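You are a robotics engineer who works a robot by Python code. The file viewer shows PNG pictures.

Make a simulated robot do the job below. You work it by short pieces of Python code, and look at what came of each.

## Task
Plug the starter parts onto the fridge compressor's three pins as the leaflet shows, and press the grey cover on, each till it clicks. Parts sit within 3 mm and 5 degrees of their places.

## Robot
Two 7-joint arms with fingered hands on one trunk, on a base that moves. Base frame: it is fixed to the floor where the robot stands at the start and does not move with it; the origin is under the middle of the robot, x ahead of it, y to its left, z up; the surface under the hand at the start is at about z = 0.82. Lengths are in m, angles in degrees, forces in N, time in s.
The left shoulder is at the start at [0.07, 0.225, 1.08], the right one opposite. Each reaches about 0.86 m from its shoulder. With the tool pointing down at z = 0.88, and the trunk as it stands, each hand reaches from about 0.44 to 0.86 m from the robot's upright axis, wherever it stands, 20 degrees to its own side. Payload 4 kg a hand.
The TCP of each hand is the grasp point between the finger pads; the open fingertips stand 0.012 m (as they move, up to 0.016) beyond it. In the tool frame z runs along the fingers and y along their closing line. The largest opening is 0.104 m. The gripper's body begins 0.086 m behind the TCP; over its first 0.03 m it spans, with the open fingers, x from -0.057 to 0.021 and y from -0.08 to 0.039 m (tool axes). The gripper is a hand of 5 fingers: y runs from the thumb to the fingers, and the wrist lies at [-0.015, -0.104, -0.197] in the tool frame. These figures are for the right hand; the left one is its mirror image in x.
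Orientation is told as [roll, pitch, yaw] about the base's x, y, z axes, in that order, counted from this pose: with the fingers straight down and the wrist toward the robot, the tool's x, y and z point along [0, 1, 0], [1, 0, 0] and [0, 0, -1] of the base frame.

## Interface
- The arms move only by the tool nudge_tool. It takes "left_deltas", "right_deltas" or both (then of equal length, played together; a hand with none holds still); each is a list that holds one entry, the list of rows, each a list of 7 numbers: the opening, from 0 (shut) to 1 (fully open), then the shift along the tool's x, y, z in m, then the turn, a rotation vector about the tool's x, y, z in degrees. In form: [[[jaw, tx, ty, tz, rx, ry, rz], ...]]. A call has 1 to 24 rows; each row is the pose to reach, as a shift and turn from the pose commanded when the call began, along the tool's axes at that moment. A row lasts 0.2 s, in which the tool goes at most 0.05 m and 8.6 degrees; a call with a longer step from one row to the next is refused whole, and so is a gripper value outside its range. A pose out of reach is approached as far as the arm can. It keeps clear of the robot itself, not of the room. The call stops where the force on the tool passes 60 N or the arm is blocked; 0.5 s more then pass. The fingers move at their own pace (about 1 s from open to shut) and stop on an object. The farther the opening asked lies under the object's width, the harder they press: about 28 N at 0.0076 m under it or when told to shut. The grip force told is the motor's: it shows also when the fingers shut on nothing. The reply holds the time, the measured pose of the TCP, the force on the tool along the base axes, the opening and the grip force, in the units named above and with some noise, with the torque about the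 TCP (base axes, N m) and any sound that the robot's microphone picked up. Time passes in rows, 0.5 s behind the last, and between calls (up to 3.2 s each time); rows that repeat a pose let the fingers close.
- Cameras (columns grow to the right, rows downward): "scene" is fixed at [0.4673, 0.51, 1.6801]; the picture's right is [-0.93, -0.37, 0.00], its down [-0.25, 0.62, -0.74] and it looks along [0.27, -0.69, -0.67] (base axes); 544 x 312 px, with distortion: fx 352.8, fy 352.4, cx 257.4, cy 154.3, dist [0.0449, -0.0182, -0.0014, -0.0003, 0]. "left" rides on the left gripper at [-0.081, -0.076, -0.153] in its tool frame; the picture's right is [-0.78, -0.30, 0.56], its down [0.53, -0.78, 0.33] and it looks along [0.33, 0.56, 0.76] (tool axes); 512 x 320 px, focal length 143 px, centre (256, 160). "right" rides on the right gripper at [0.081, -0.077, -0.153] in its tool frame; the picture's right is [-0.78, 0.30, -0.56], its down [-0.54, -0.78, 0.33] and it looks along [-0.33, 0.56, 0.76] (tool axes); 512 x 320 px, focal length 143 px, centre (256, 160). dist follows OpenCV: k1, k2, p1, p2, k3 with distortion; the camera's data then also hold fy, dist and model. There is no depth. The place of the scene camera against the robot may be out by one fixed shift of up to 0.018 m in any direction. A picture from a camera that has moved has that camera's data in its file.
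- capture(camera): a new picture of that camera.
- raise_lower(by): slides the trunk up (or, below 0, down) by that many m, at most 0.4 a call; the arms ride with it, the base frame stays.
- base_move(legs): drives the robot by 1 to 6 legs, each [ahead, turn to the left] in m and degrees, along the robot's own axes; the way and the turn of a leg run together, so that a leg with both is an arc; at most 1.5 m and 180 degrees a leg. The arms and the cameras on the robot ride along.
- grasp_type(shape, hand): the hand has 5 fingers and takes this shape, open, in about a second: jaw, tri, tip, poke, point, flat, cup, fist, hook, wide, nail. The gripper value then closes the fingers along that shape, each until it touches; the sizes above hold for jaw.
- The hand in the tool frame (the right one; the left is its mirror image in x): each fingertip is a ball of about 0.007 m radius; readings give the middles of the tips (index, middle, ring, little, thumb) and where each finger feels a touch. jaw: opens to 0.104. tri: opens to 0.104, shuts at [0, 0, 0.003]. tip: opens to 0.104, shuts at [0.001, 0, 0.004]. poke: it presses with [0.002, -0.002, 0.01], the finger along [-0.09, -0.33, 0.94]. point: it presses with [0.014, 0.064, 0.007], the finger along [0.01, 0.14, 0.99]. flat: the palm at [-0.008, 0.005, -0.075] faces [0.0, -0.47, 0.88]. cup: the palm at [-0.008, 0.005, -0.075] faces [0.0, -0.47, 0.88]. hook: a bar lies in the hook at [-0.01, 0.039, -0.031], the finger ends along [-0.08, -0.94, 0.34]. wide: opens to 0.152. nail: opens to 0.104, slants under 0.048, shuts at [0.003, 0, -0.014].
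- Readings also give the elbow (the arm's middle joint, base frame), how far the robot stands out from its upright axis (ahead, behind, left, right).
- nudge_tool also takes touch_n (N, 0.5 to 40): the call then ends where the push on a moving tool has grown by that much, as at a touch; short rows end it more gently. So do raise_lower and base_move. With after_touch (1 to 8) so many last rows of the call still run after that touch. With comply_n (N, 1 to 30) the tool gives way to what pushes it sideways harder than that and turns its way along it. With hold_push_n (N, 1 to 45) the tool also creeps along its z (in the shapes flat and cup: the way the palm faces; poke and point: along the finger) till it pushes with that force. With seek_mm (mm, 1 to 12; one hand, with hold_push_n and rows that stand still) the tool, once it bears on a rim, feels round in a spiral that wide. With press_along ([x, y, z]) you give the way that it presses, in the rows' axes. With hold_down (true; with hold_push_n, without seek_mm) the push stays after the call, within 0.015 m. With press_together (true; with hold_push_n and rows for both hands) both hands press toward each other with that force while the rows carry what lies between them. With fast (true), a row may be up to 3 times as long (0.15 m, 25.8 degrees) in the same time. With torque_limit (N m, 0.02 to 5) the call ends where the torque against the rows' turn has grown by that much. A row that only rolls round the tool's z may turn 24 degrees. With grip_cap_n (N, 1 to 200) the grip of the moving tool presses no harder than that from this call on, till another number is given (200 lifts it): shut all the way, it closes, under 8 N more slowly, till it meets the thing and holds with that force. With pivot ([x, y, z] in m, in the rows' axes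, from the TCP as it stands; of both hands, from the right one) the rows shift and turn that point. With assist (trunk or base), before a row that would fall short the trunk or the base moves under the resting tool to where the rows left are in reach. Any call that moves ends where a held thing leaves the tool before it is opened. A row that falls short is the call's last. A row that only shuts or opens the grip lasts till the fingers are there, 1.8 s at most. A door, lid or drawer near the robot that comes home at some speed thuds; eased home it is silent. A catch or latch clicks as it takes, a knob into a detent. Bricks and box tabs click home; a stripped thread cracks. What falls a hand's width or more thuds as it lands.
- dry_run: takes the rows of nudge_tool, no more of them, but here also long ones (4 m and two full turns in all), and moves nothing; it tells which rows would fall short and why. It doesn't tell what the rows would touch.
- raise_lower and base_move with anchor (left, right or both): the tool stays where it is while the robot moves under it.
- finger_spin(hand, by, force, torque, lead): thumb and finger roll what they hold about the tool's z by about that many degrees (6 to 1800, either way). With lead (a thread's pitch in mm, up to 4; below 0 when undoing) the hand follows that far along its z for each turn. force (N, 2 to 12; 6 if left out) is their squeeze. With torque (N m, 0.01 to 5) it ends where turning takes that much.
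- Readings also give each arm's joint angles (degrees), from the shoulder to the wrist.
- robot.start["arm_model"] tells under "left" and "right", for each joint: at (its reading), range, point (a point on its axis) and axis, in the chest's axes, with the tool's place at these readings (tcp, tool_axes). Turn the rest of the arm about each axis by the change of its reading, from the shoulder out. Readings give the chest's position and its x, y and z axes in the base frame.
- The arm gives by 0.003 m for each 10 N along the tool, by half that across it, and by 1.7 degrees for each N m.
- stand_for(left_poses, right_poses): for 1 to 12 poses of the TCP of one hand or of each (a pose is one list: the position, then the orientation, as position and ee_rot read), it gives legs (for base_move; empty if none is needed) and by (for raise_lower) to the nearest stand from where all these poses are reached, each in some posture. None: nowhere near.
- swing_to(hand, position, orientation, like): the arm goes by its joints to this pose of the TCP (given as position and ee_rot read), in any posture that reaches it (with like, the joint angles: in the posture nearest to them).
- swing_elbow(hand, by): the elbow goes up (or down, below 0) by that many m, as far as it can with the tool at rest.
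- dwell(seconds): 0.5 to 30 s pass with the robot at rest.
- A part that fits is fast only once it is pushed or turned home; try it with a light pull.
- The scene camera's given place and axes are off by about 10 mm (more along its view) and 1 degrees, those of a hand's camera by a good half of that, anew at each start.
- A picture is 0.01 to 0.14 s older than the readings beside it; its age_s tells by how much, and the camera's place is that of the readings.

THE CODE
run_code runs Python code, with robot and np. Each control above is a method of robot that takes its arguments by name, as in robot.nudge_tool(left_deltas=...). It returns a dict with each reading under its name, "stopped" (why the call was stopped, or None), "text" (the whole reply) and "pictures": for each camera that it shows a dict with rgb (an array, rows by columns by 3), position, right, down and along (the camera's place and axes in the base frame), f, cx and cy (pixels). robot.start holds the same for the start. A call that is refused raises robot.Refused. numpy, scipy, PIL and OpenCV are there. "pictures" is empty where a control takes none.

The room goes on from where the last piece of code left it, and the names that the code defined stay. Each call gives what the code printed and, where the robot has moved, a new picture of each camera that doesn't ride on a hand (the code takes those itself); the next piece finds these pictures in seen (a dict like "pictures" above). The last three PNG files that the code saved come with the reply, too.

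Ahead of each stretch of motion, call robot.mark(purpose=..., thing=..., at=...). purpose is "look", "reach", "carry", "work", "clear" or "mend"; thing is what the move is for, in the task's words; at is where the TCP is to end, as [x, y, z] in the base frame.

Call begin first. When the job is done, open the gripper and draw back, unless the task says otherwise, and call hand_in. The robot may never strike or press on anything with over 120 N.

Request:
begin()

```text
The code runs in /workdir/runs/start0.
clock: 0.0
left_position: [0.5978, 0.1939, 1.1149]
left_ee_rot: [0.0, 0.0, 0.0]
left_wrist_force: [-0.4, -1.0, 0.0]
left_torque: [-0.03, 0.0, 0.05]
left_opening: 0.1036
left_grasp_force: 0.1
left_shape: jaw
left_fingertips: [[-0.0066, 0.0578, 0.0031], [0.0112, 0.0592, 0.0044], [0.0285, 0.0603, 0.0005], [0.0434, 0.0571, -0.0189], [0.0001, -0.0589, 0.002]]
left_joint angles: [86.7, 28.1, -39.1, 89.5, 51.4, -113.2, 36.9]
left_elbow: [0.3658, 0.3693, 1.0785]
right_position: [0.5458, -0.2739, 1.0517]
right_ee_rot: [0.0, 0.0, 0.0]
right_wrist_force: [0.5, -0.2, -0.2]
right_torque: [0.02, -0.01, 0.01]
right_opening: 0.1035
right_grasp_force: 0.0
right_shape: jaw
right_fingertips: [[0.0061, 0.0583, 0.0026], [-0.0108, 0.0589, 0.0043], [-0.0286, 0.0594, -0.0003], [-0.0432, 0.0566, -0.0192], [0.0003, -0.0592, 0.0028]]
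right_joint angles: [82.4, 53.1, -47.6, 107.0, -112.9, 100.7, -138.0]
right_elbow: [0.2832, -0.4796, 1.0645]
trunk travel left (down, up): [-0.575, 0.365]
robot x, y, heading: [0.0047, 0.0001, 0.2]
stands out: [0.674, 0.27, 0.45, 0.56]
chest position: [0.0002, 0.0002, 1.0802]
chest axes: [[1.0, 0.0, -0.0002], [0.0, 1.0, 0.0], [0.0002, 0.0, 1.0]]
at 0 s; pictures: scene
```

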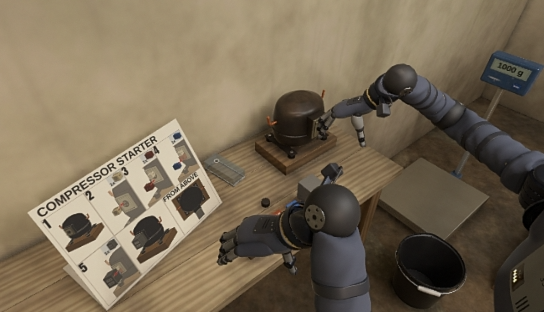

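```python
from PIL import Image
import cv2, json
print(robot.start.keys())
print(robot.start['text'])
pics={}
for c in ['scene','left','right']:
    r=robot.capture(camera=c)
    p=r['pictures'][c]; pics[c]=p
    print(c,{k:v for k,v in p.items() if k!='rgb'})
    im=Image.fromarray(p['rgb']); im=im.resize((im.width*3,im.height*3),Image.LANCZOS); im.save(f'{c}0.png')
print(robot.start['arm_model'])
```

```text
dict_keys(['stopped', 'text', 'clock', 'left_position', 'left_ee_rot', 'left_wrist_force', 'left_torque', 'left_opening', 'left_grasp_force', 'left_shape', 'left_fingertips', 'left_joint angles', 'left_elbow', 'right_position', 'right_ee_rot', 'right_wrist_force', 'right_torque', 'right_opening', 'right_grasp_force', 'right_shape', 'right_fingertips', 'right_joint angles', 'right_elbow', 'trunk travel left (down, up)', 'robot x, y, heading', 'stands out', 'chest position', 'chest axes', 'pictures', 'arm_model'])
clock: 0.0
left_position: [0.5978, 0.1939, 1.1149]
left_ee_rot: [0.0, 0.0, 0.0]
left_wrist_force: [-0.4, -1.0, 0.0]
left_torque: [-0.03, 0.0, 0.05]
left_opening: 0.1036
left_grasp_force: 0.1
left_shape: jaw
left_fingertips: [[-0.0066, 0.0578, 0.0031], [0.0112, 0.0592, 0.0044], [0.0285, 0.0603, 0.0005], [0.0434, 0.0571, -0.0189], [0.0001, -0.0589, 0.002]]
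left_joint angles: [86.7, 28.1, -39.1, 89.5, 51.4, -113.2, 36.9]
left_elbow: [0.3658, 0.3693, 1.0785]
right_position: [0.5458, -0.2739, 1.0517]
right_ee_rot: [0.0, 0.0, 0.0]
right_wrist_force: [0.5, -0.2, -0.2]
right_torque: [0.02, -0.01, 0.01]
right_opening: 0.1035
right_grasp_force: 0.0
right_shape: jaw
right_fingertips: [[0.0061, 0.0583, 0.0026], [-0.0108, 0.0589, 0.0043], [-0.0286, 0.0594, -0.0003], [-0.0432, 0.0566, -0.0192], [0.0003, -0.0592, 0.0028]]
right_joint angles: [82.4, 53.1, -47.6, 107.0, -112.9, 100.7, -138.0]
right_elbow: [0.2832, -0.4796, 1.0645]
trunk travel left (down, up): [-0.575, 0.365]
robot x, y, heading: [0.0047, 0.0001, 0.2]
stands out: [0.674, 0.27, 0.45, 0.56]
chest position: [0.0002, 0.0002, 1.0802]
chest axes: [[1.0, 0.0, -0.0002], [0.0, 1.0, 0.0], [0.0002, 0.0, 1.0]]
scene {'position': array([0.4673, 0.51  , 1.6801]), 'right': array([-0.9297, -0.3683,  0.    ]), 'down': array([-0.2472,  0.6242, -0.7412]), 'along': array([ 0.2729, -0.6891, -0.6713]), 'f': 352.8, 'cx': 257.4, 'cy': 154.3, 'fy': 352.4, 'dist': array([ 0.0449, -0.0182, -0.0014, -0.0003,  0.    ]), 'model': 'radial', 'age_s': 0.084}
left {'position': array([0.5211, 0.1117, 1.2671]), 'right': array([-0.2956, -0.7763, -0.5568]), 'down': array([-0.7767,  0.5347, -0.333 ]), 'along': array([ 0.5562,  0.334 , -0.761 ]), 'f': 142.8, 'cx': 256.0, 'cy': 160.0, 'age_s': 0.048}
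right {'position': array([ 0.4671, -0.1919,  1.2045]), 'right': array([ 0.2979, -0.7754,  0.5568]), 'down': array([-0.7765, -0.5361, -0.3312]), 'along': array([ 0.5553, -0.3337, -0.7618]), 'f': 142.8, 'cx': 256.0, 'cy': 160.0, 'age_s': 0.053}
{'left': {'at': [86.71, 28.13, -39.09, 89.46, 51.35, -113.23, 36.89], 'range': [[-66.0, 170.0], [-23.0, 147.0], [-147.0, 147.0], [2.0, 144.0], [-164.0, 164.0], [-115.0, 115.0], [-172.0, 172.0]], 'point': [[0.0698, 0.155, 0.0001], [0.0698, 0.225, 0.0001], [0.157, 0.2717, -0.0049], [0.3672, 0.3695, -0.0014], [0.4194, 0.3243, 0.0726], [0.493, 0.2081, 0.2322], [0.5261, 0.208, 0.1883]], 'axis': [[0.0, -1.0, 0.0], [0.0572, 0.0, 0.9984], [-0.8804, -0.4715, 0.0504], [0.3293, -0.6845, -0.6504], [-0.3494, 0.5516, -0.7574], [-0.4794, -0.7998, -0.3613], [-0.6019, 0.0001, 0.7985]], 'slides': [False, False, False, False, False, False, False], 'tcp': [0.5975, 0.193, 0.035], 'tool_axes': [[0.0001, 1.0, -0.0001], [1.0, -0.0001, 0.0001], [0.0001, -0.0001, -1.0]]}, 'right': {'at': [82.44, 53.13, -47.56, 107.01, -112.93, 100.74, -138.02], 'range': [[-66.0, 170.0], [-23.0, 147.0], [-147.0, 147.0], [2.0, 144.0], [-164.0, 164.0], [-115.0, 115.0], [-172.0, 172.0]], 'point': [[0.0698, -0.155, 0.0001], [0.0698, -0.225, 0.0001], [0.1287, -0.3041, -0.0077], [0.2796, -0.4801, -0.0141], [0.3416, -0.4276, 0.0463], [0.4407, -0.289, 0.1703], [0.4738, -0.2889, 0.1264]], 'axis': [[0.0, -1.0, 0.0], [-0.1313, 0.0, -0.9913], [0.5949, -0.8, -0.0788], [-0.4382, -0.4049, 0.8025], [0.4705, 0.6575, 0.5886], [-0.5346, 0.743, -0.4026], [0.602, 0.0005, -0.7985]], 'slides': [False, False, False, False, False, False, False], 'tcp': [0.5452, -0.2739, -0.0269], 'tool_axes': [[-0.0007, 1.0, 0.0001], [1.0, 0.0007, 0.0002], [0.0002, 0.0001, -1.0]]}}
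at 0 s; pictures: scene0.png, left0.png, right0.png
```

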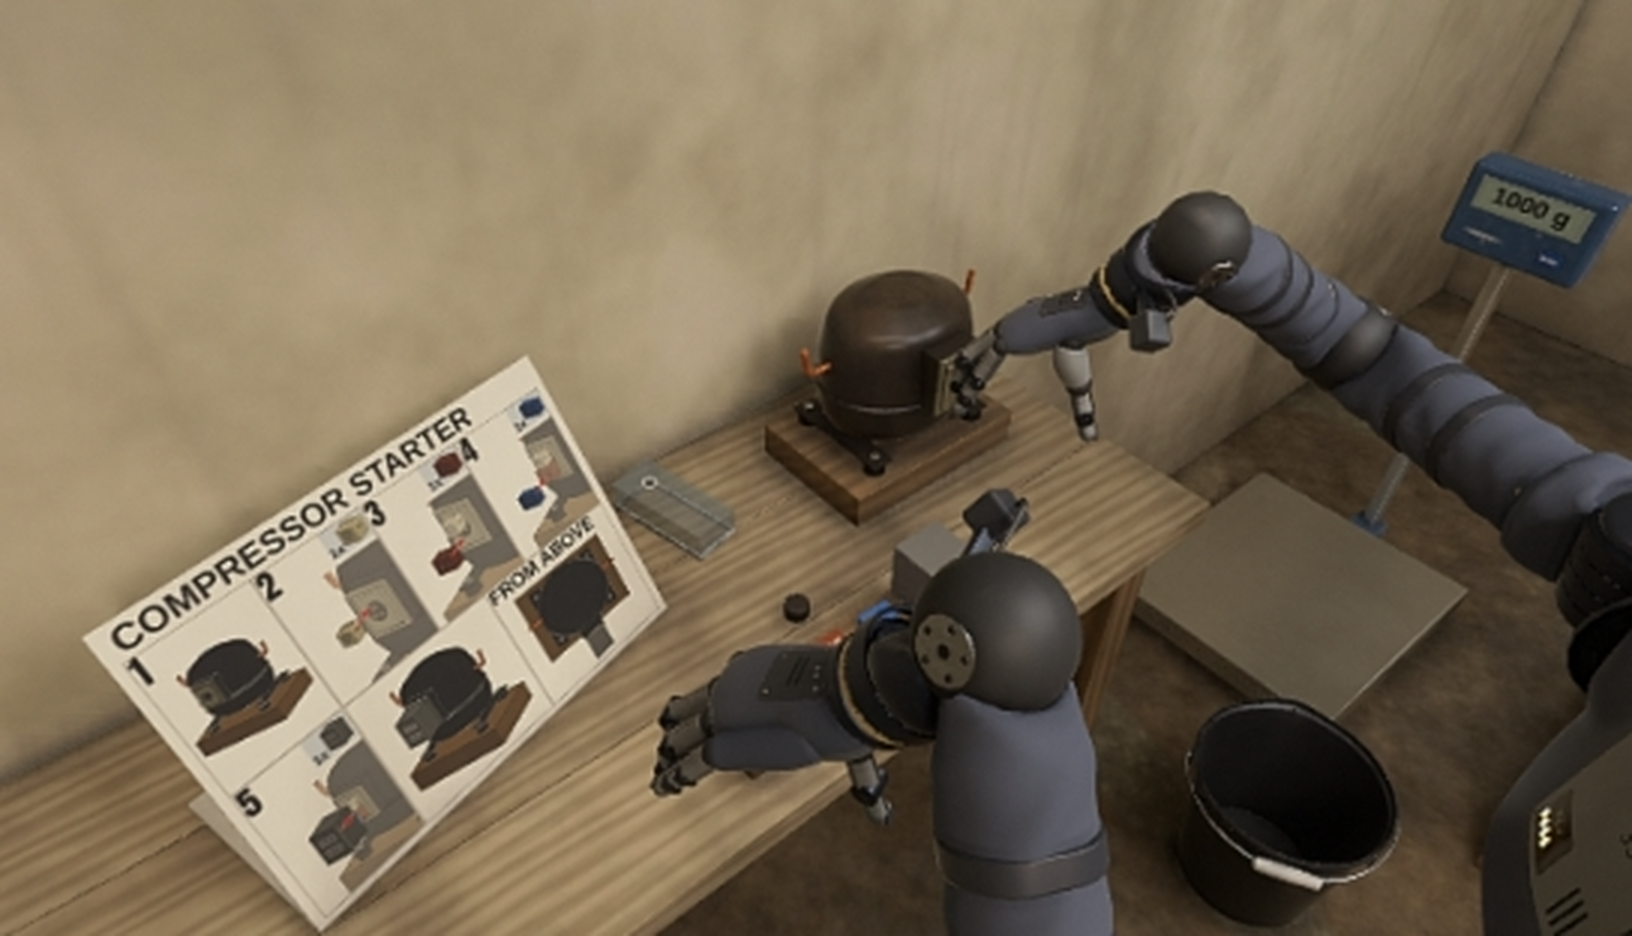

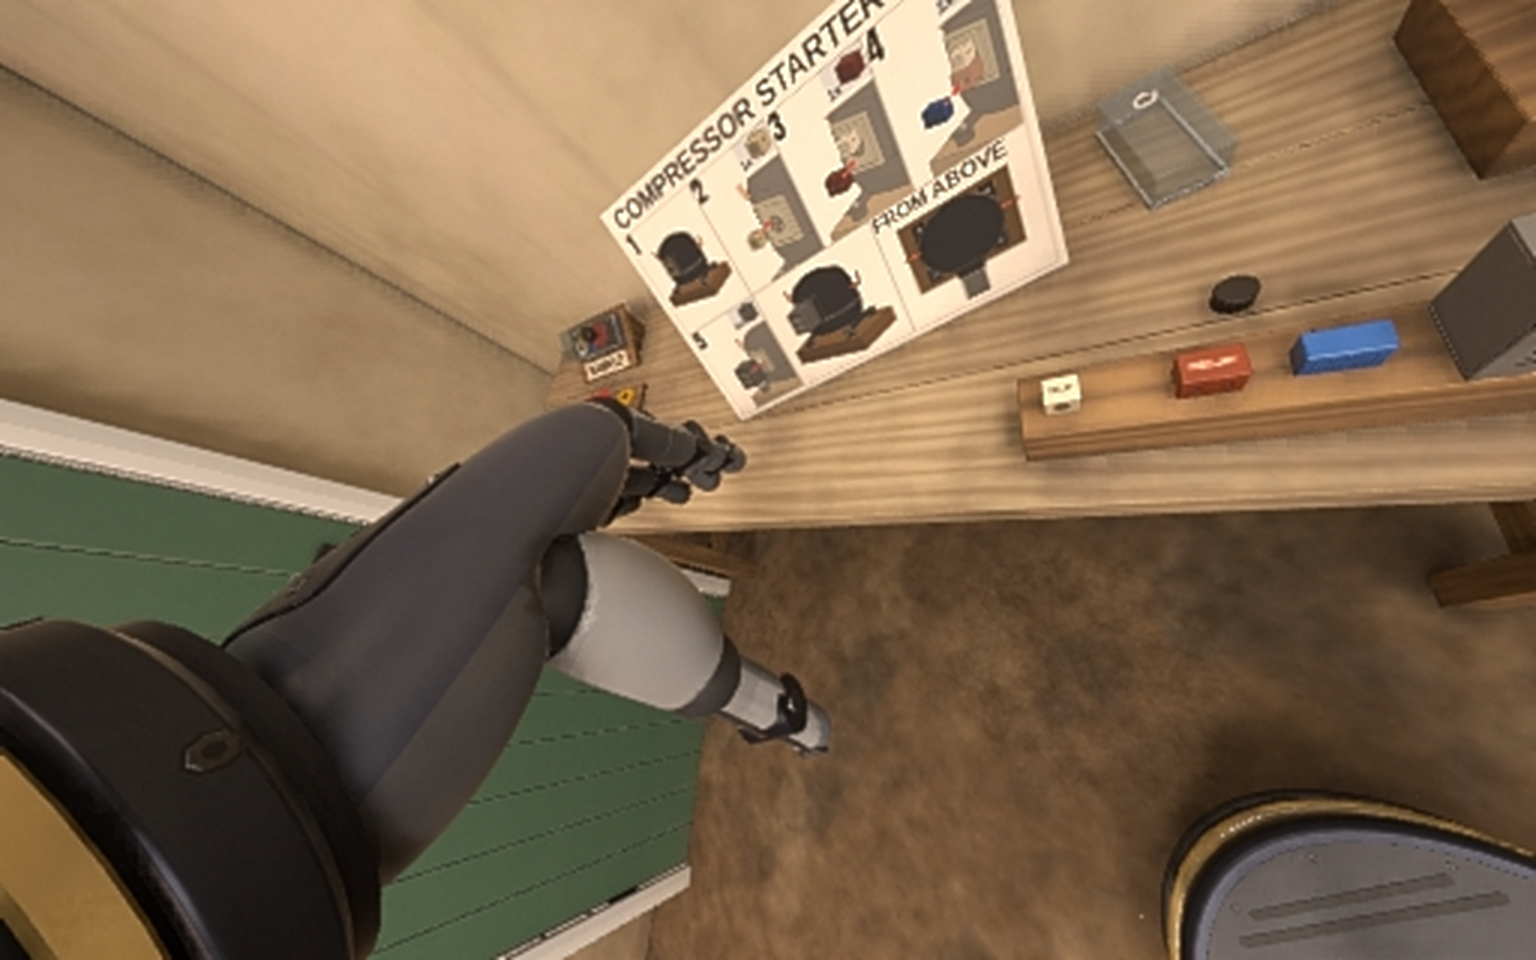

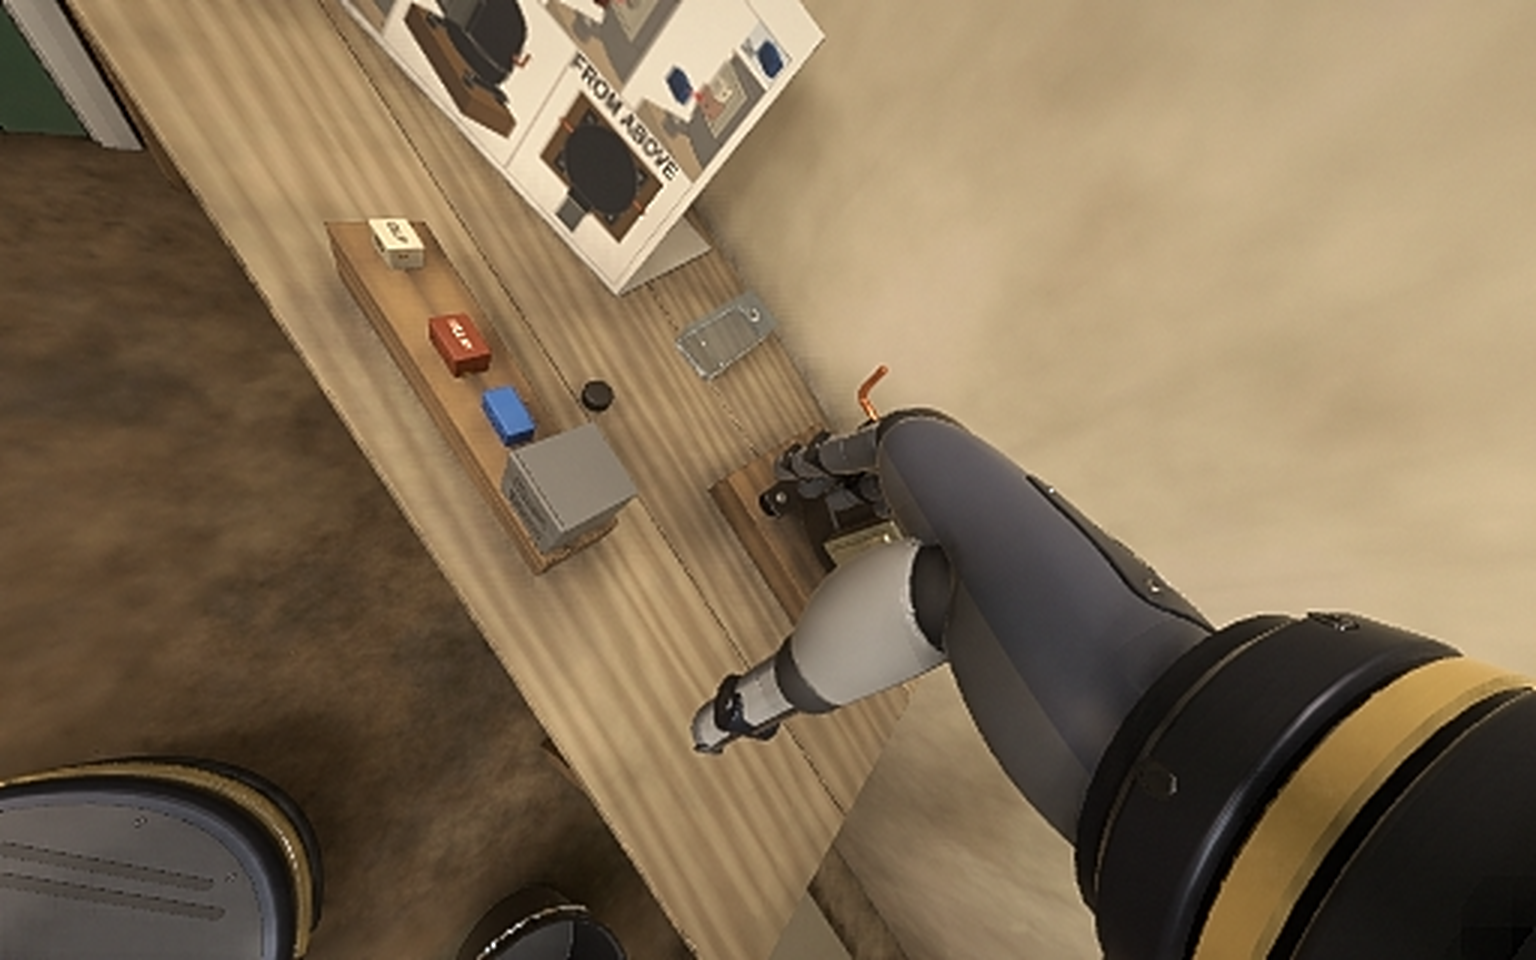

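```python
from scipy.spatial.transform import Rotation as Rot
def cap(c,n=4):
    ps=[robot.capture(camera=c)['pictures'][c] for _ in range(n)]
    p=dict(ps[-1]); p['rgb']=np.mean([q['rgb'].astype(float) for q in ps],0)
    for k in ['position','right','down','along']:
        p[k]=np.mean([q[k] for q in ps],0)
    return p
def K(p): return np.array([[p['f'],0,p['cx']],[0,p.get('fy',p['f']),p['cy']],[0,0,1.]])
def Rc(p):
    M=np.array([p['right'],p['down'],p['along']]); u,s,v=np.linalg.svd(M); return u@v
def ray(p,u,v):
    d=p.get('dist',None)
    if d is not None:
        x,y=cv2.undistortPoints(np.array([[[u,v]]],float),K(p),np.array(d,float))[0,0]
    else: x,y=(u-p['cx'])/p['f'],(v-p['cy'])/p['f']
    r=Rc(p).T@np.array([x,y,1.]); return np.array(p['position']),r/np.linalg.norm(r)
def proj(p,X):
    X=np.atleast_2d(np.array(X,float)); c=(X-p['position'])@Rc(p).T
    d=p.get('dist',np.zeros(5))
    return cv2.projectPoints(c,np.zeros(3),np.zeros(3),K(p),np.array(d,float))[0][:,0]
def onz(p,u,v,z):
    o,r=ray(p,u,v); return o+r*(z-o[2])/r[2]
def tri(*obs):
    A=np.zeros((3,3));b=np.zeros(3);L=[]
    for p,u,v in obs:
        o,r=ray(p,u,v);M=np.eye(3)-np.outer(r,r);A+=M;b+=M@o;L.append((o,M))
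    X=np.linalg.solve(A,b); return X,[round(float(np.linalg.norm(M@(X-o))),4) for o,M in L]
def crop(p,box,s,name,grid=0,gamma=1.0,pts=None):
    from PIL import ImageDraw
    a=np.clip(p['rgb'],0,255).astype(np.float32)
    a=255*(a/255)**gamma
    x0,y0,x1,y1=box
    M=np.array([[s,0,(-x0+0.5)*s-0.5],[0,s,(-y0+0.5)*s-0.5]])
    b=cv2.warpAffine(a,M,(int((x1-x0)*s),int((y1-y0)*s)),flags=cv2.INTER_CUBIC)
    im=Image.fromarray(np.clip(b,0,255).astype(np.uint8)); d=ImageDraw.Draw(im)
    if grid:
        for x in range((x0//grid+1)*grid,x1,grid):
            X=(x-x0+0.5)*s; d.line([X,0,X,8],fill=(0,255,255)); d.text((X+2,8),str(x),fill=(0,255,255))
            for y in range((y0//grid+1)*grid,y1,grid):
                Y=(y-y0+0.5)*s; d.ellipse([X-1,Y-1,X+1,Y+1],fill=(0,255,255))
        for y in range((y0//grid+1)*grid,y1,grid):
            Y=(y-y0+0.5)*s; d.line([0,Y,8,Y],fill=(0,255,255)); d.text((10,Y-5),str(y),fill=(0,255,255))
    if pts is not None:
        for u,v in pts:
            X=(u-x0+0.5)*s;Y=(v-y0+0.5)*s; d.ellipse([X-2,Y-2,X+2,Y+2],fill=(255,0,255))
    if name: im.save(name)
    return im
S0=cap('scene',8);L0=cap('left',8);R0=cap('right',8)
def rect(p,quad,W,H,name):
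    M=cv2.getPerspectiveTransform(np.float32(quad),np.float32([[0,0],[W,0],[W,H],[0,H]]))
    b=cv2.warpPerspective(np.clip(p['rgb'],0,255).astype(np.float32),M,(W,H),flags=cv2.INTER_CUBIC)
    Image.fromarray(np.clip(b,0,255).astype(np.uint8)).save(name)
rect(S0,[[27.5,212.5],[175.5,118.5],[222,202],[107,310]],1500,1050,'leaf_s.png')
crop(L0,(190,0,370,145),8,'leaf_l.png')
crop(S0,(240,70,360,190),10,'comp_s.png',grid=10,gamma=0.7)
```

```text
at 0 s; pictures: leaf_s.png, leaf_l.png, comp_s.png
```

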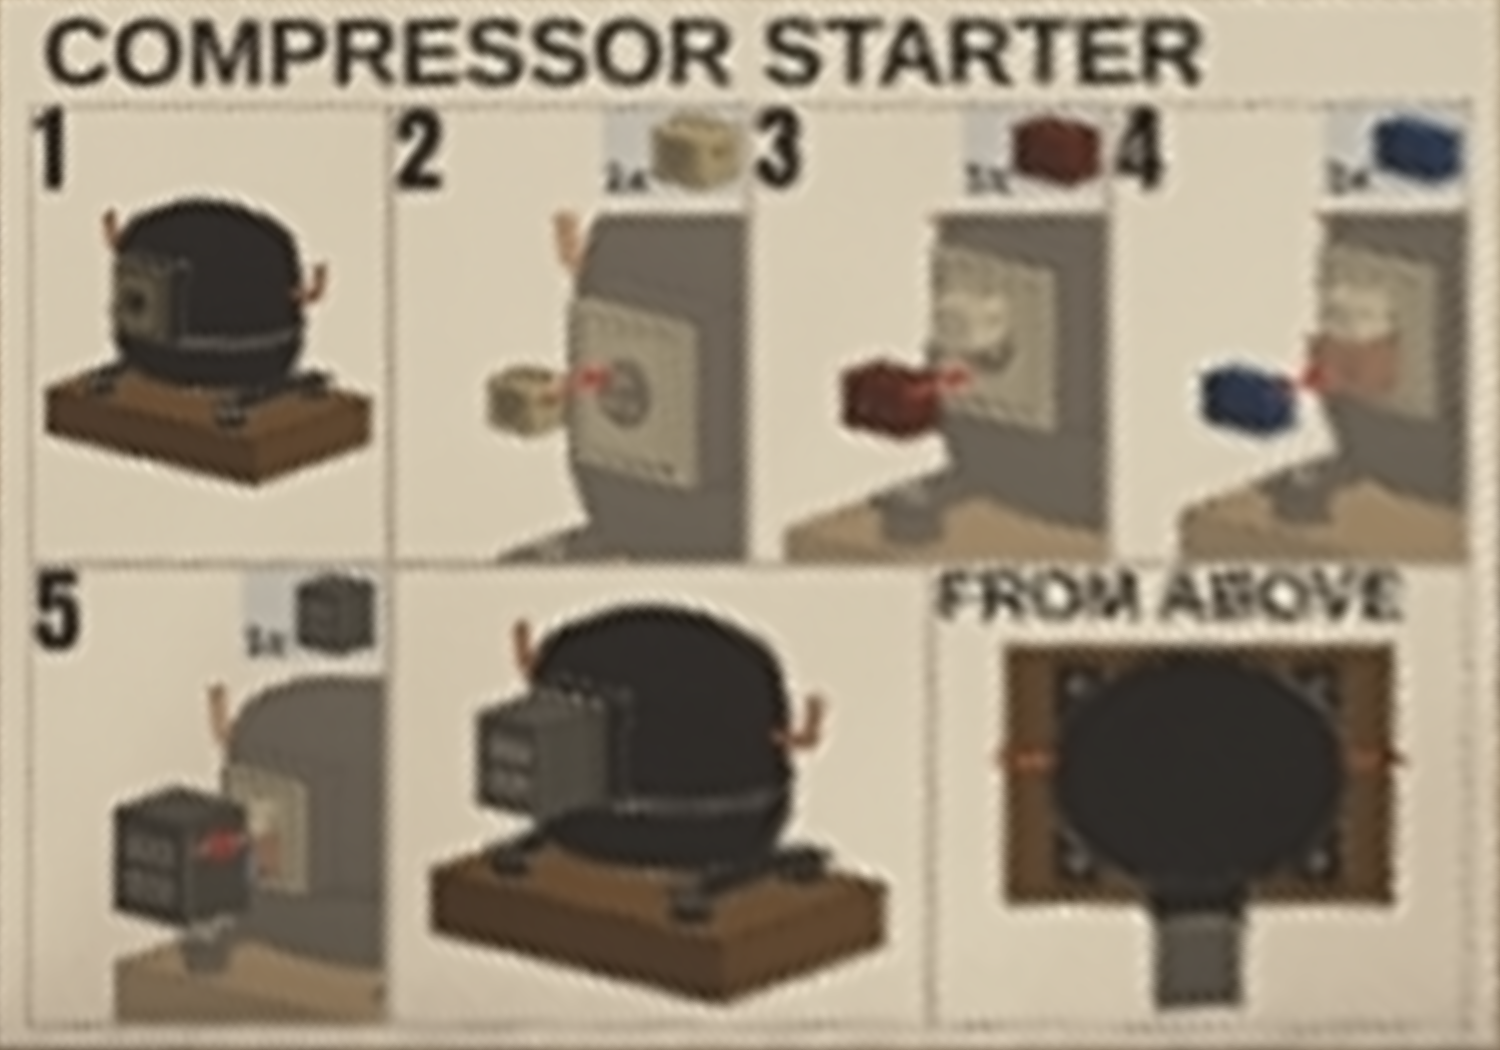

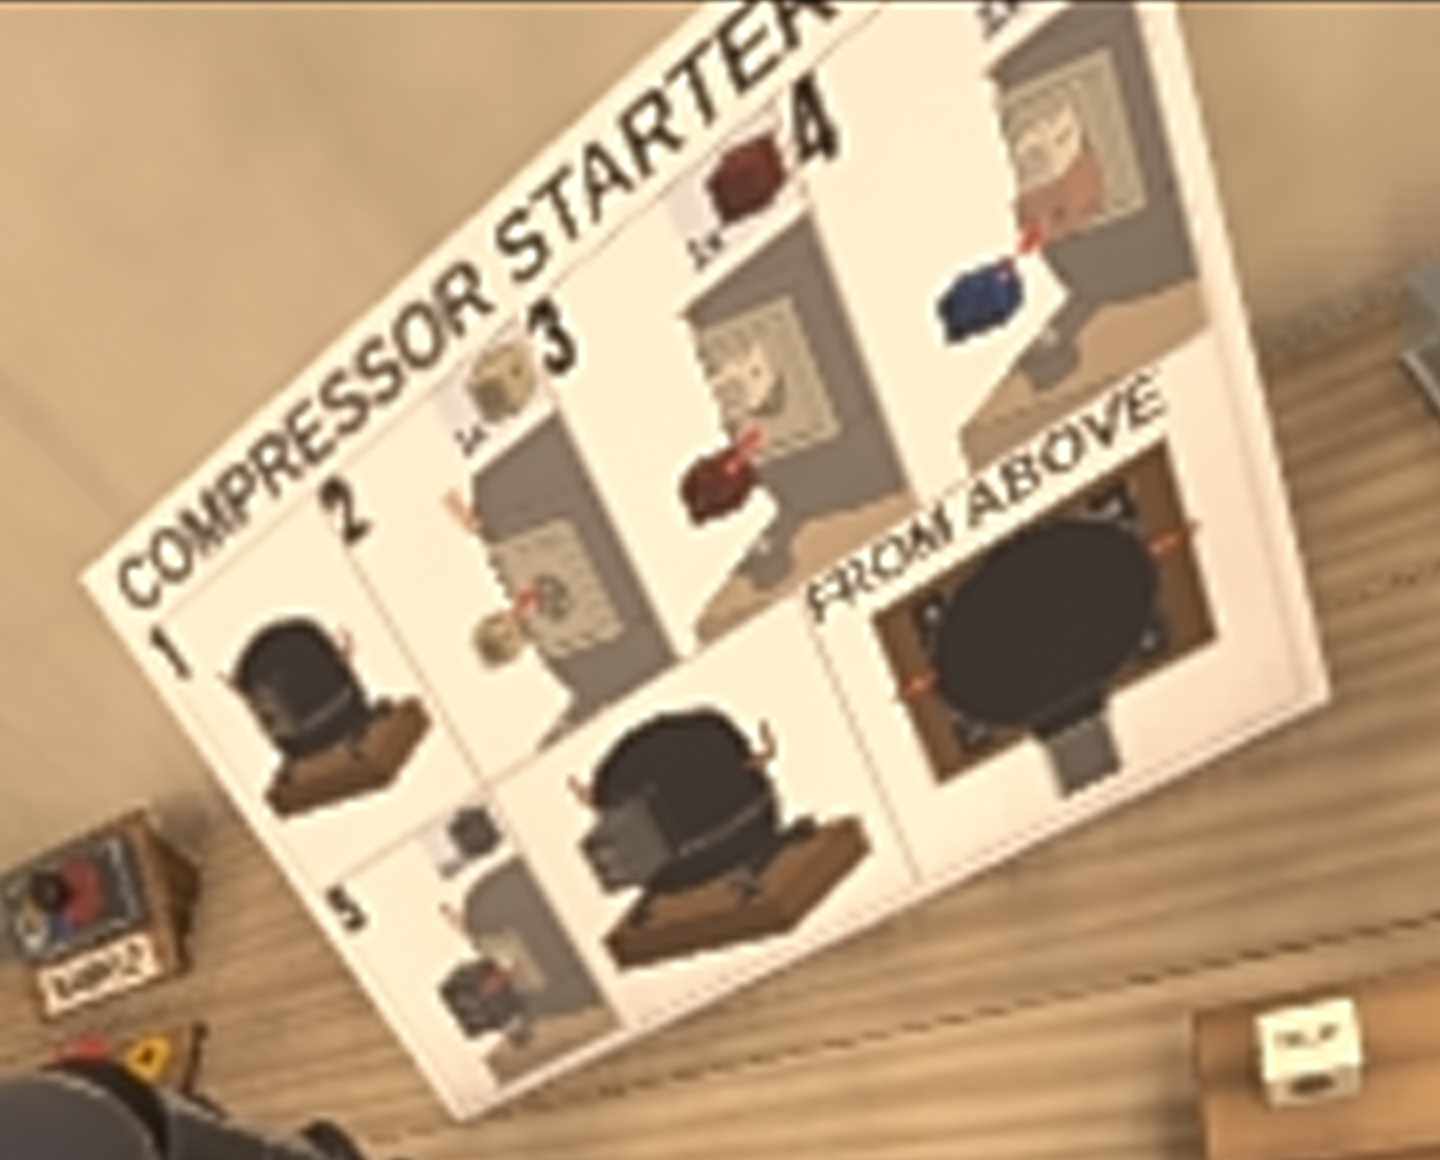

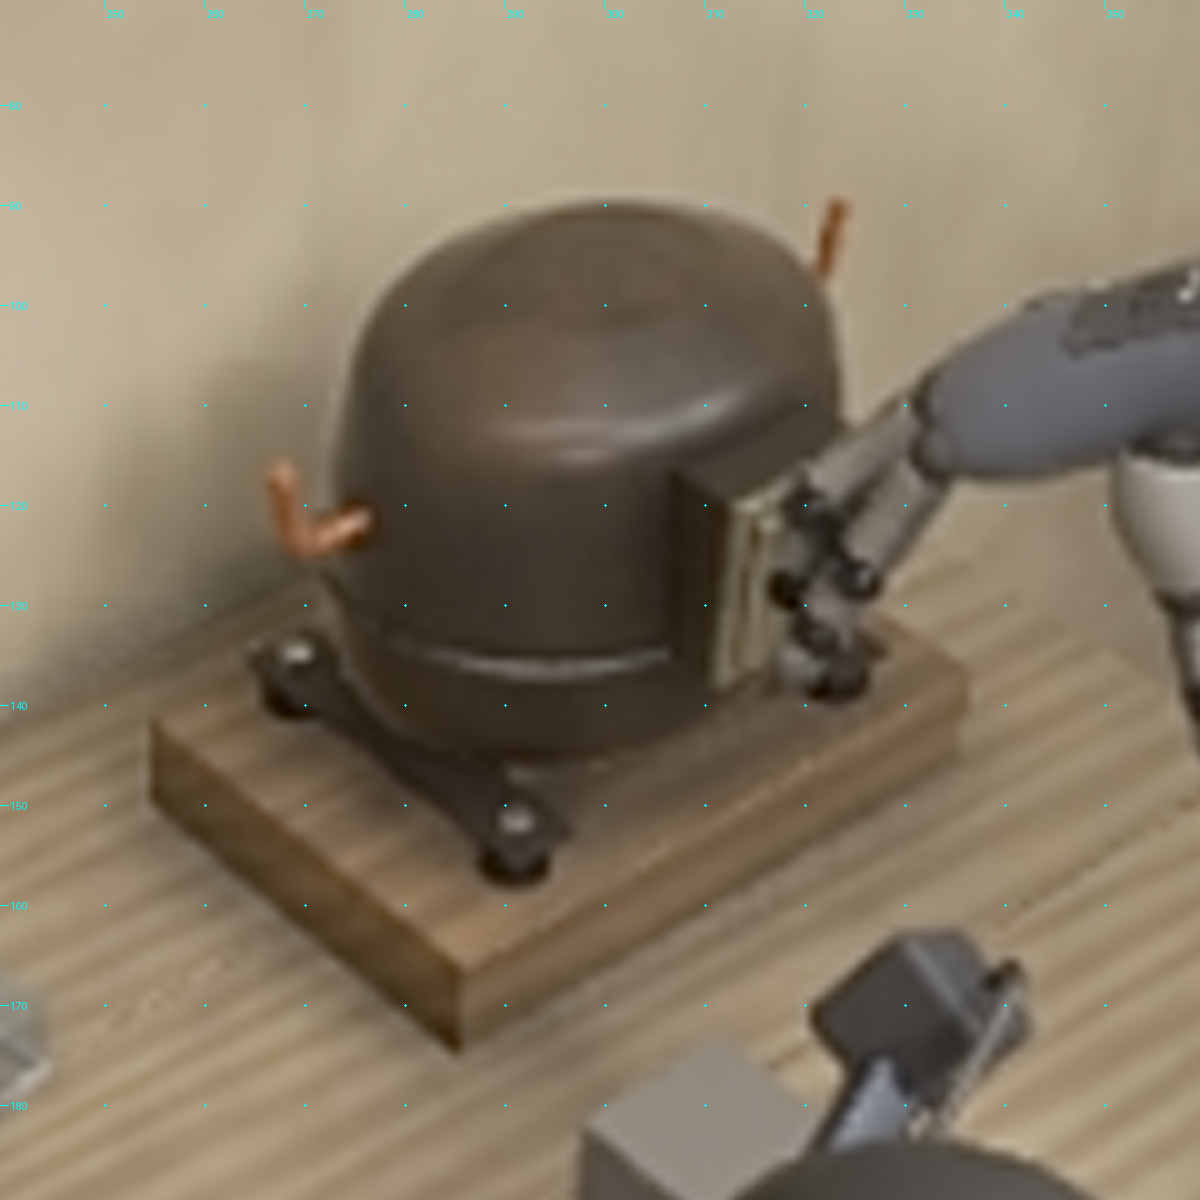

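```python
crop(L0,(330,60,512,170),8,'a.png',grid=10,gamma=1.0)
crop(R0,(100,60,230,200),9,'b.png',grid=10,gamma=0.9)
crop(R0,(220,110,320,230),10,'c.png',grid=10,gamma=0.7)
```

```text
at 0 s; pictures: a.png, b.png, c.png
```

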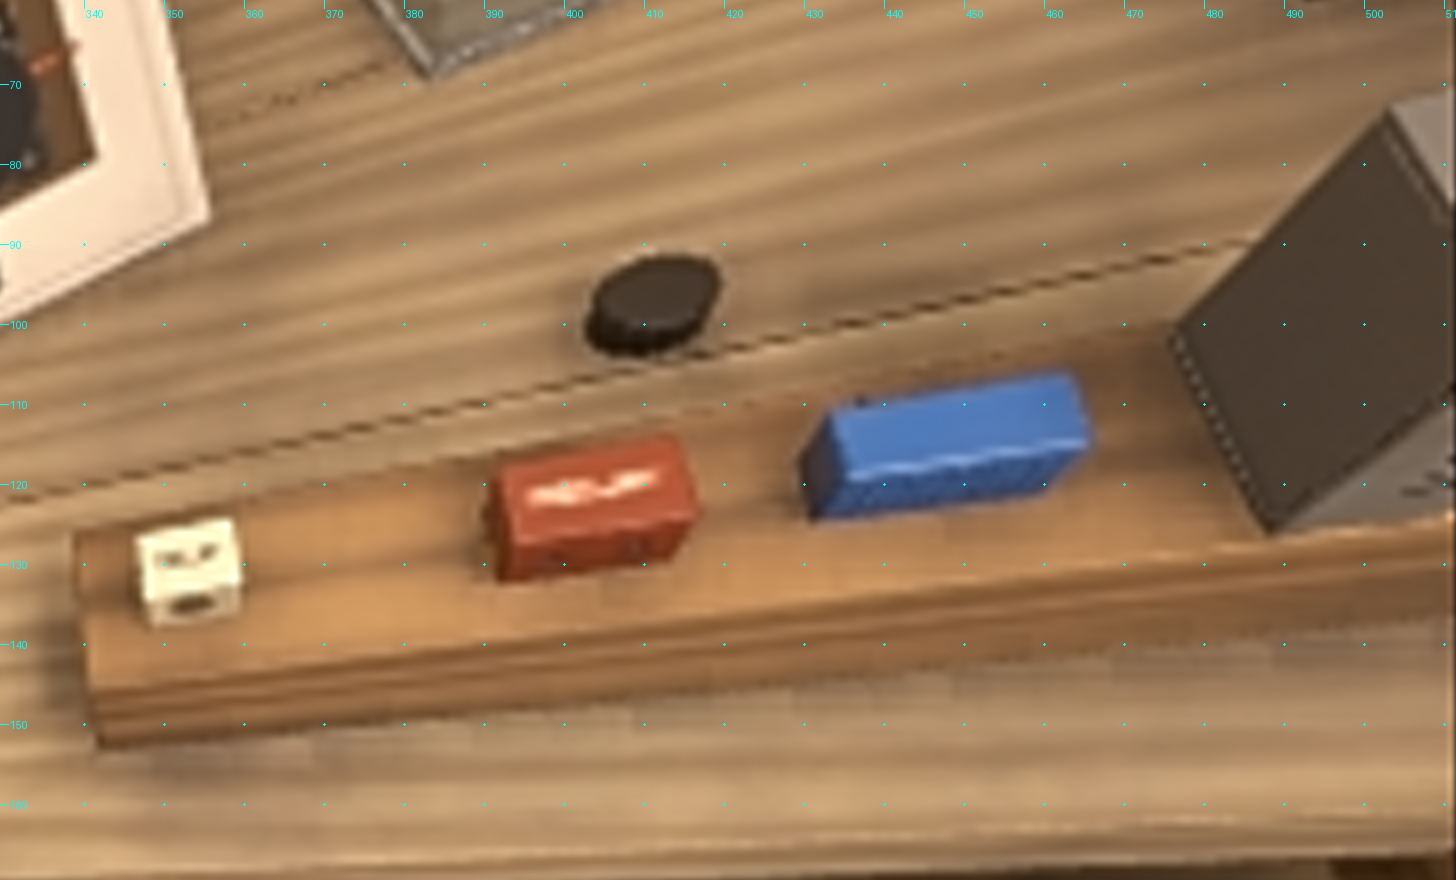

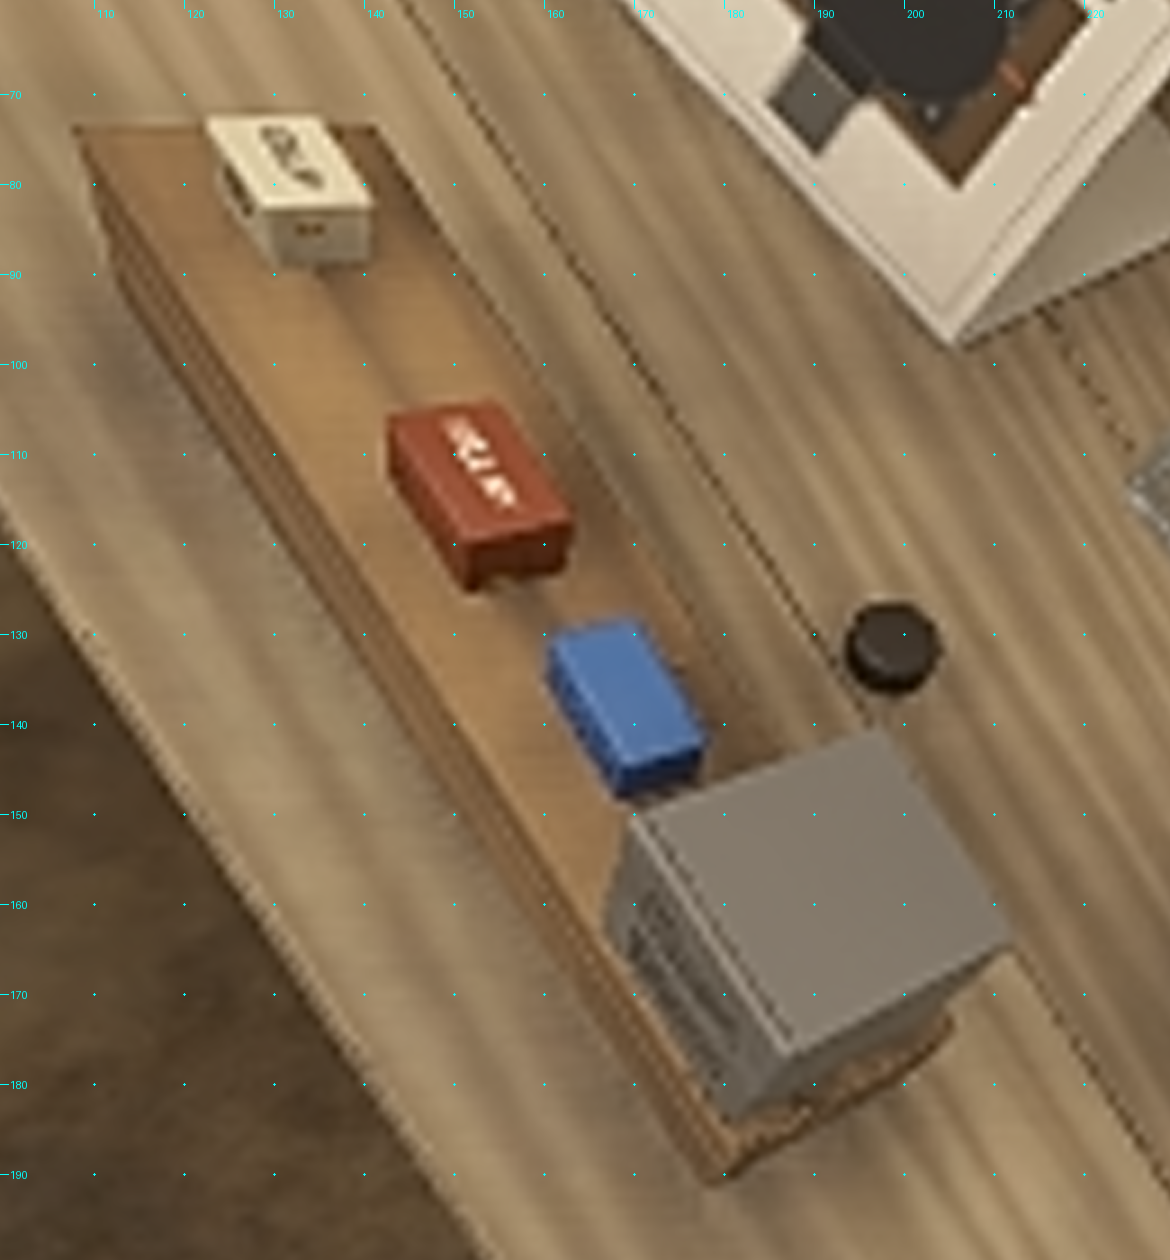

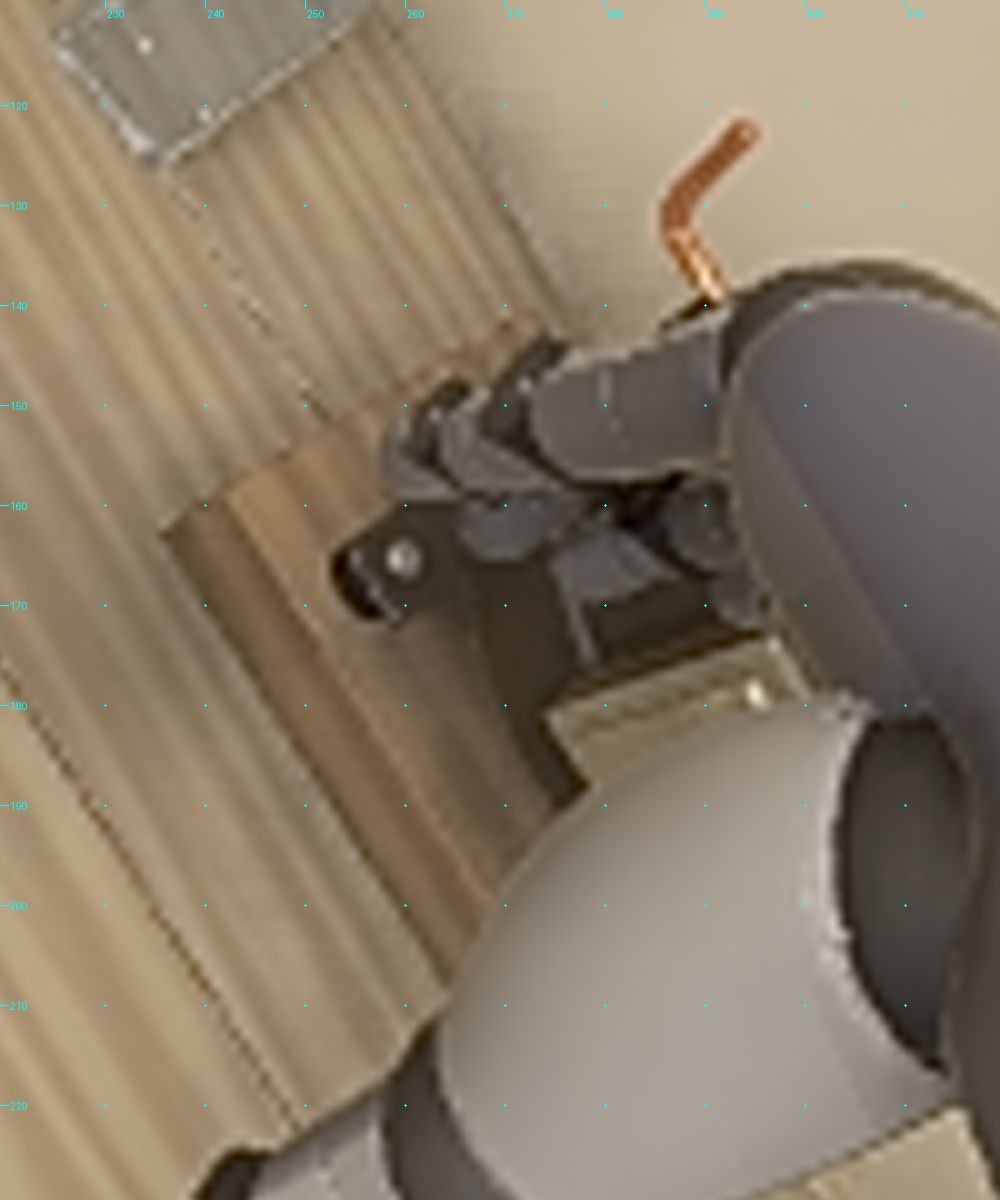

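```python
np.set_printoptions(precision=4,suppress=True,linewidth=160)
def px(box,s): return lambda X,Y:(box[0]+X/s-0.5,box[1]+Y/s-0.5)
a=px((330,60),8);b=px((100,60),9);c=px((220,110),10);s_=px((240,70),10)
def T(n,*o):
    X,e=tri(*[(p,*uv) for p,uv in o]);print(n,X,e);return X
T('strip top near left',(L0,a(88,692)),(R0,b(73,128)))
T('strip top far left',(L0,a(72,535)),(R0,b(376,126)))
T('strip bot near left',(L0,a(98,750)),(R0,b(113,275)))
T('olp top near left',(L0,a(147,594)),(R0,b(205,117)))
T('olp top far left',(L0,a(137,533)),(R0,b(322,116)))
T('olp top far right',(L0,a(232,518)),(R0,b(374,204)))
T('olp top near right',(L0,a(243,581)),(R0,b(259,208)))
T('olp bot near right',(L0,a(234,618)),(R0,b(277,266)))
T('rel top near left',(L0,a(513,540)),(R0,b(386,413)))
T('rel top far left',(L0,a(497,465)),(R0,b(497,400)))
T('rel top far right',(L0,a(678,433)),(R0,b(574,517)))
T('rel top near right',(L0,a(701,511)),(R0,b(467,540)))
T('rel bot near right',(L0,a(672,560)),(R0,b(465,594)))
T('blu top near left',(L0,a(847,478)),(R0,b(549,632)))
T('blu top far left',(L0,a(828,408)),(R0,b(636,615)))
T('blu top far right',(L0,a(1070,370)),(R0,b(708,740)))
T('blu top near right',(L0,a(1095,441)),(R0,b(625,768)))
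T('blu bot near right',(L0,a(1043,495)),(R0,b(618,802)))
T('cov top far left',(L0,a(1388,105)),(R0,b(876,728)))
T('cov bot near left',(L0,a(1270,535)),(R0,b(604,920)))
T('board bot near left',(S0,s_(458,1055)),(R0,c(160,537)))
T('board top near left',(S0,s_(460,968)),(R0,c(222,492)))
T('bolt',(S0,s_(517,820)),(R0,c(403,557)))
T('pipe',(S0,s_(281,468)),(R0,c(746,130)))
T('plate bl',(S0,s_(712,688)),(R0,c(546,710)))
T('plate tl',(S0,s_(729,503)),(R0,c(772,636)))
T('cap',(S0,(265.2,201.2)),(R0,b(893,640)),(L0,a(657,292)))
for n,X in [('bl',(460,968)),('br',(968,680)),('fl',(150,722))]: print(n,onz(S0,*s_(*X),0.855))
```

```text
strip top near left [0.6879 0.0459 0.8647] [0.0068, 0.0068]
strip top far left [0.7424 0.0171 0.8624] [0.0069, 0.0069]
strip bot near left [0.6883 0.0473 0.8141] [0.0068, 0.0068]
olp top near left [0.6954 0.0196 0.8887] [0.0071, 0.0071]
olp top far left [0.7161 0.0094 0.8873] [0.0071, 0.0071]
olp top far right [ 0.7034 -0.0117  0.887 ] [0.007, 0.007]
olp top near right [ 0.683  -0.0011  0.8884] [0.0071, 0.0071]
olp bot near right [0.6856 0.0004 0.865 ] [0.0058, 0.0058]
rel top near left [ 0.6525 -0.0507  0.8926] [0.0066, 0.0066]
rel top far left [ 0.6728 -0.0622  0.8922] [0.0072, 0.0072]
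rel top far right [ 0.6558 -0.0915  0.8931] [0.0066, 0.0066]
rel top near right [ 0.6355 -0.0804  0.8932] [0.0064, 0.0064]
rel bot near right [ 0.6354 -0.0801  0.8691] [0.0065, 0.0065]
blu top near left [ 0.6271 -0.1045  0.8909] [0.0059, 0.0059]
blu top far left [ 0.6438 -0.1147  0.8904] [0.0066, 0.0066]
blu top far right [ 0.6246 -0.1446  0.8915] [0.0063, 0.0063]
blu top near right [ 0.6082 -0.1351  0.8911] [0.0065, 0.0065]
blu bot near right [ 0.6083 -0.1349  0.8697] [0.0061, 0.0061]
cov top far left [ 0.6278 -0.1757  0.9353] [0.0067, 0.0067]
cov bot near left [ 0.5802 -0.1493  0.871 ] [0.0054, 0.0054]
board bot near left [ 0.6846 -0.2949  0.8344] [0.0016, 0.0016]
board top near left [ 0.686  -0.2953  0.8734] [0.0022, 0.0022]
bolt [ 0.6839 -0.3434  0.8996] [0.0018, 0.0018]
pipe [ 0.7684 -0.3376  1.0203] [0.005, 0.005]
plate bl [ 0.629  -0.3628  0.9584] [0.0015, 0.0015]
plate tl [ 0.6322 -0.3677  1.0248] [0.0036, 0.0036]
cap [ 0.7124 -0.1555  0.8396] [0.0072, 0.0071, 0.013]
bl [ 0.6929 -0.3158  0.855 ]
br [ 0.5675 -0.5288  0.855 ]
fl [ 0.8376 -0.3964  0.855 ]
at 0 s; pictures: none, as the robot has not moved
```

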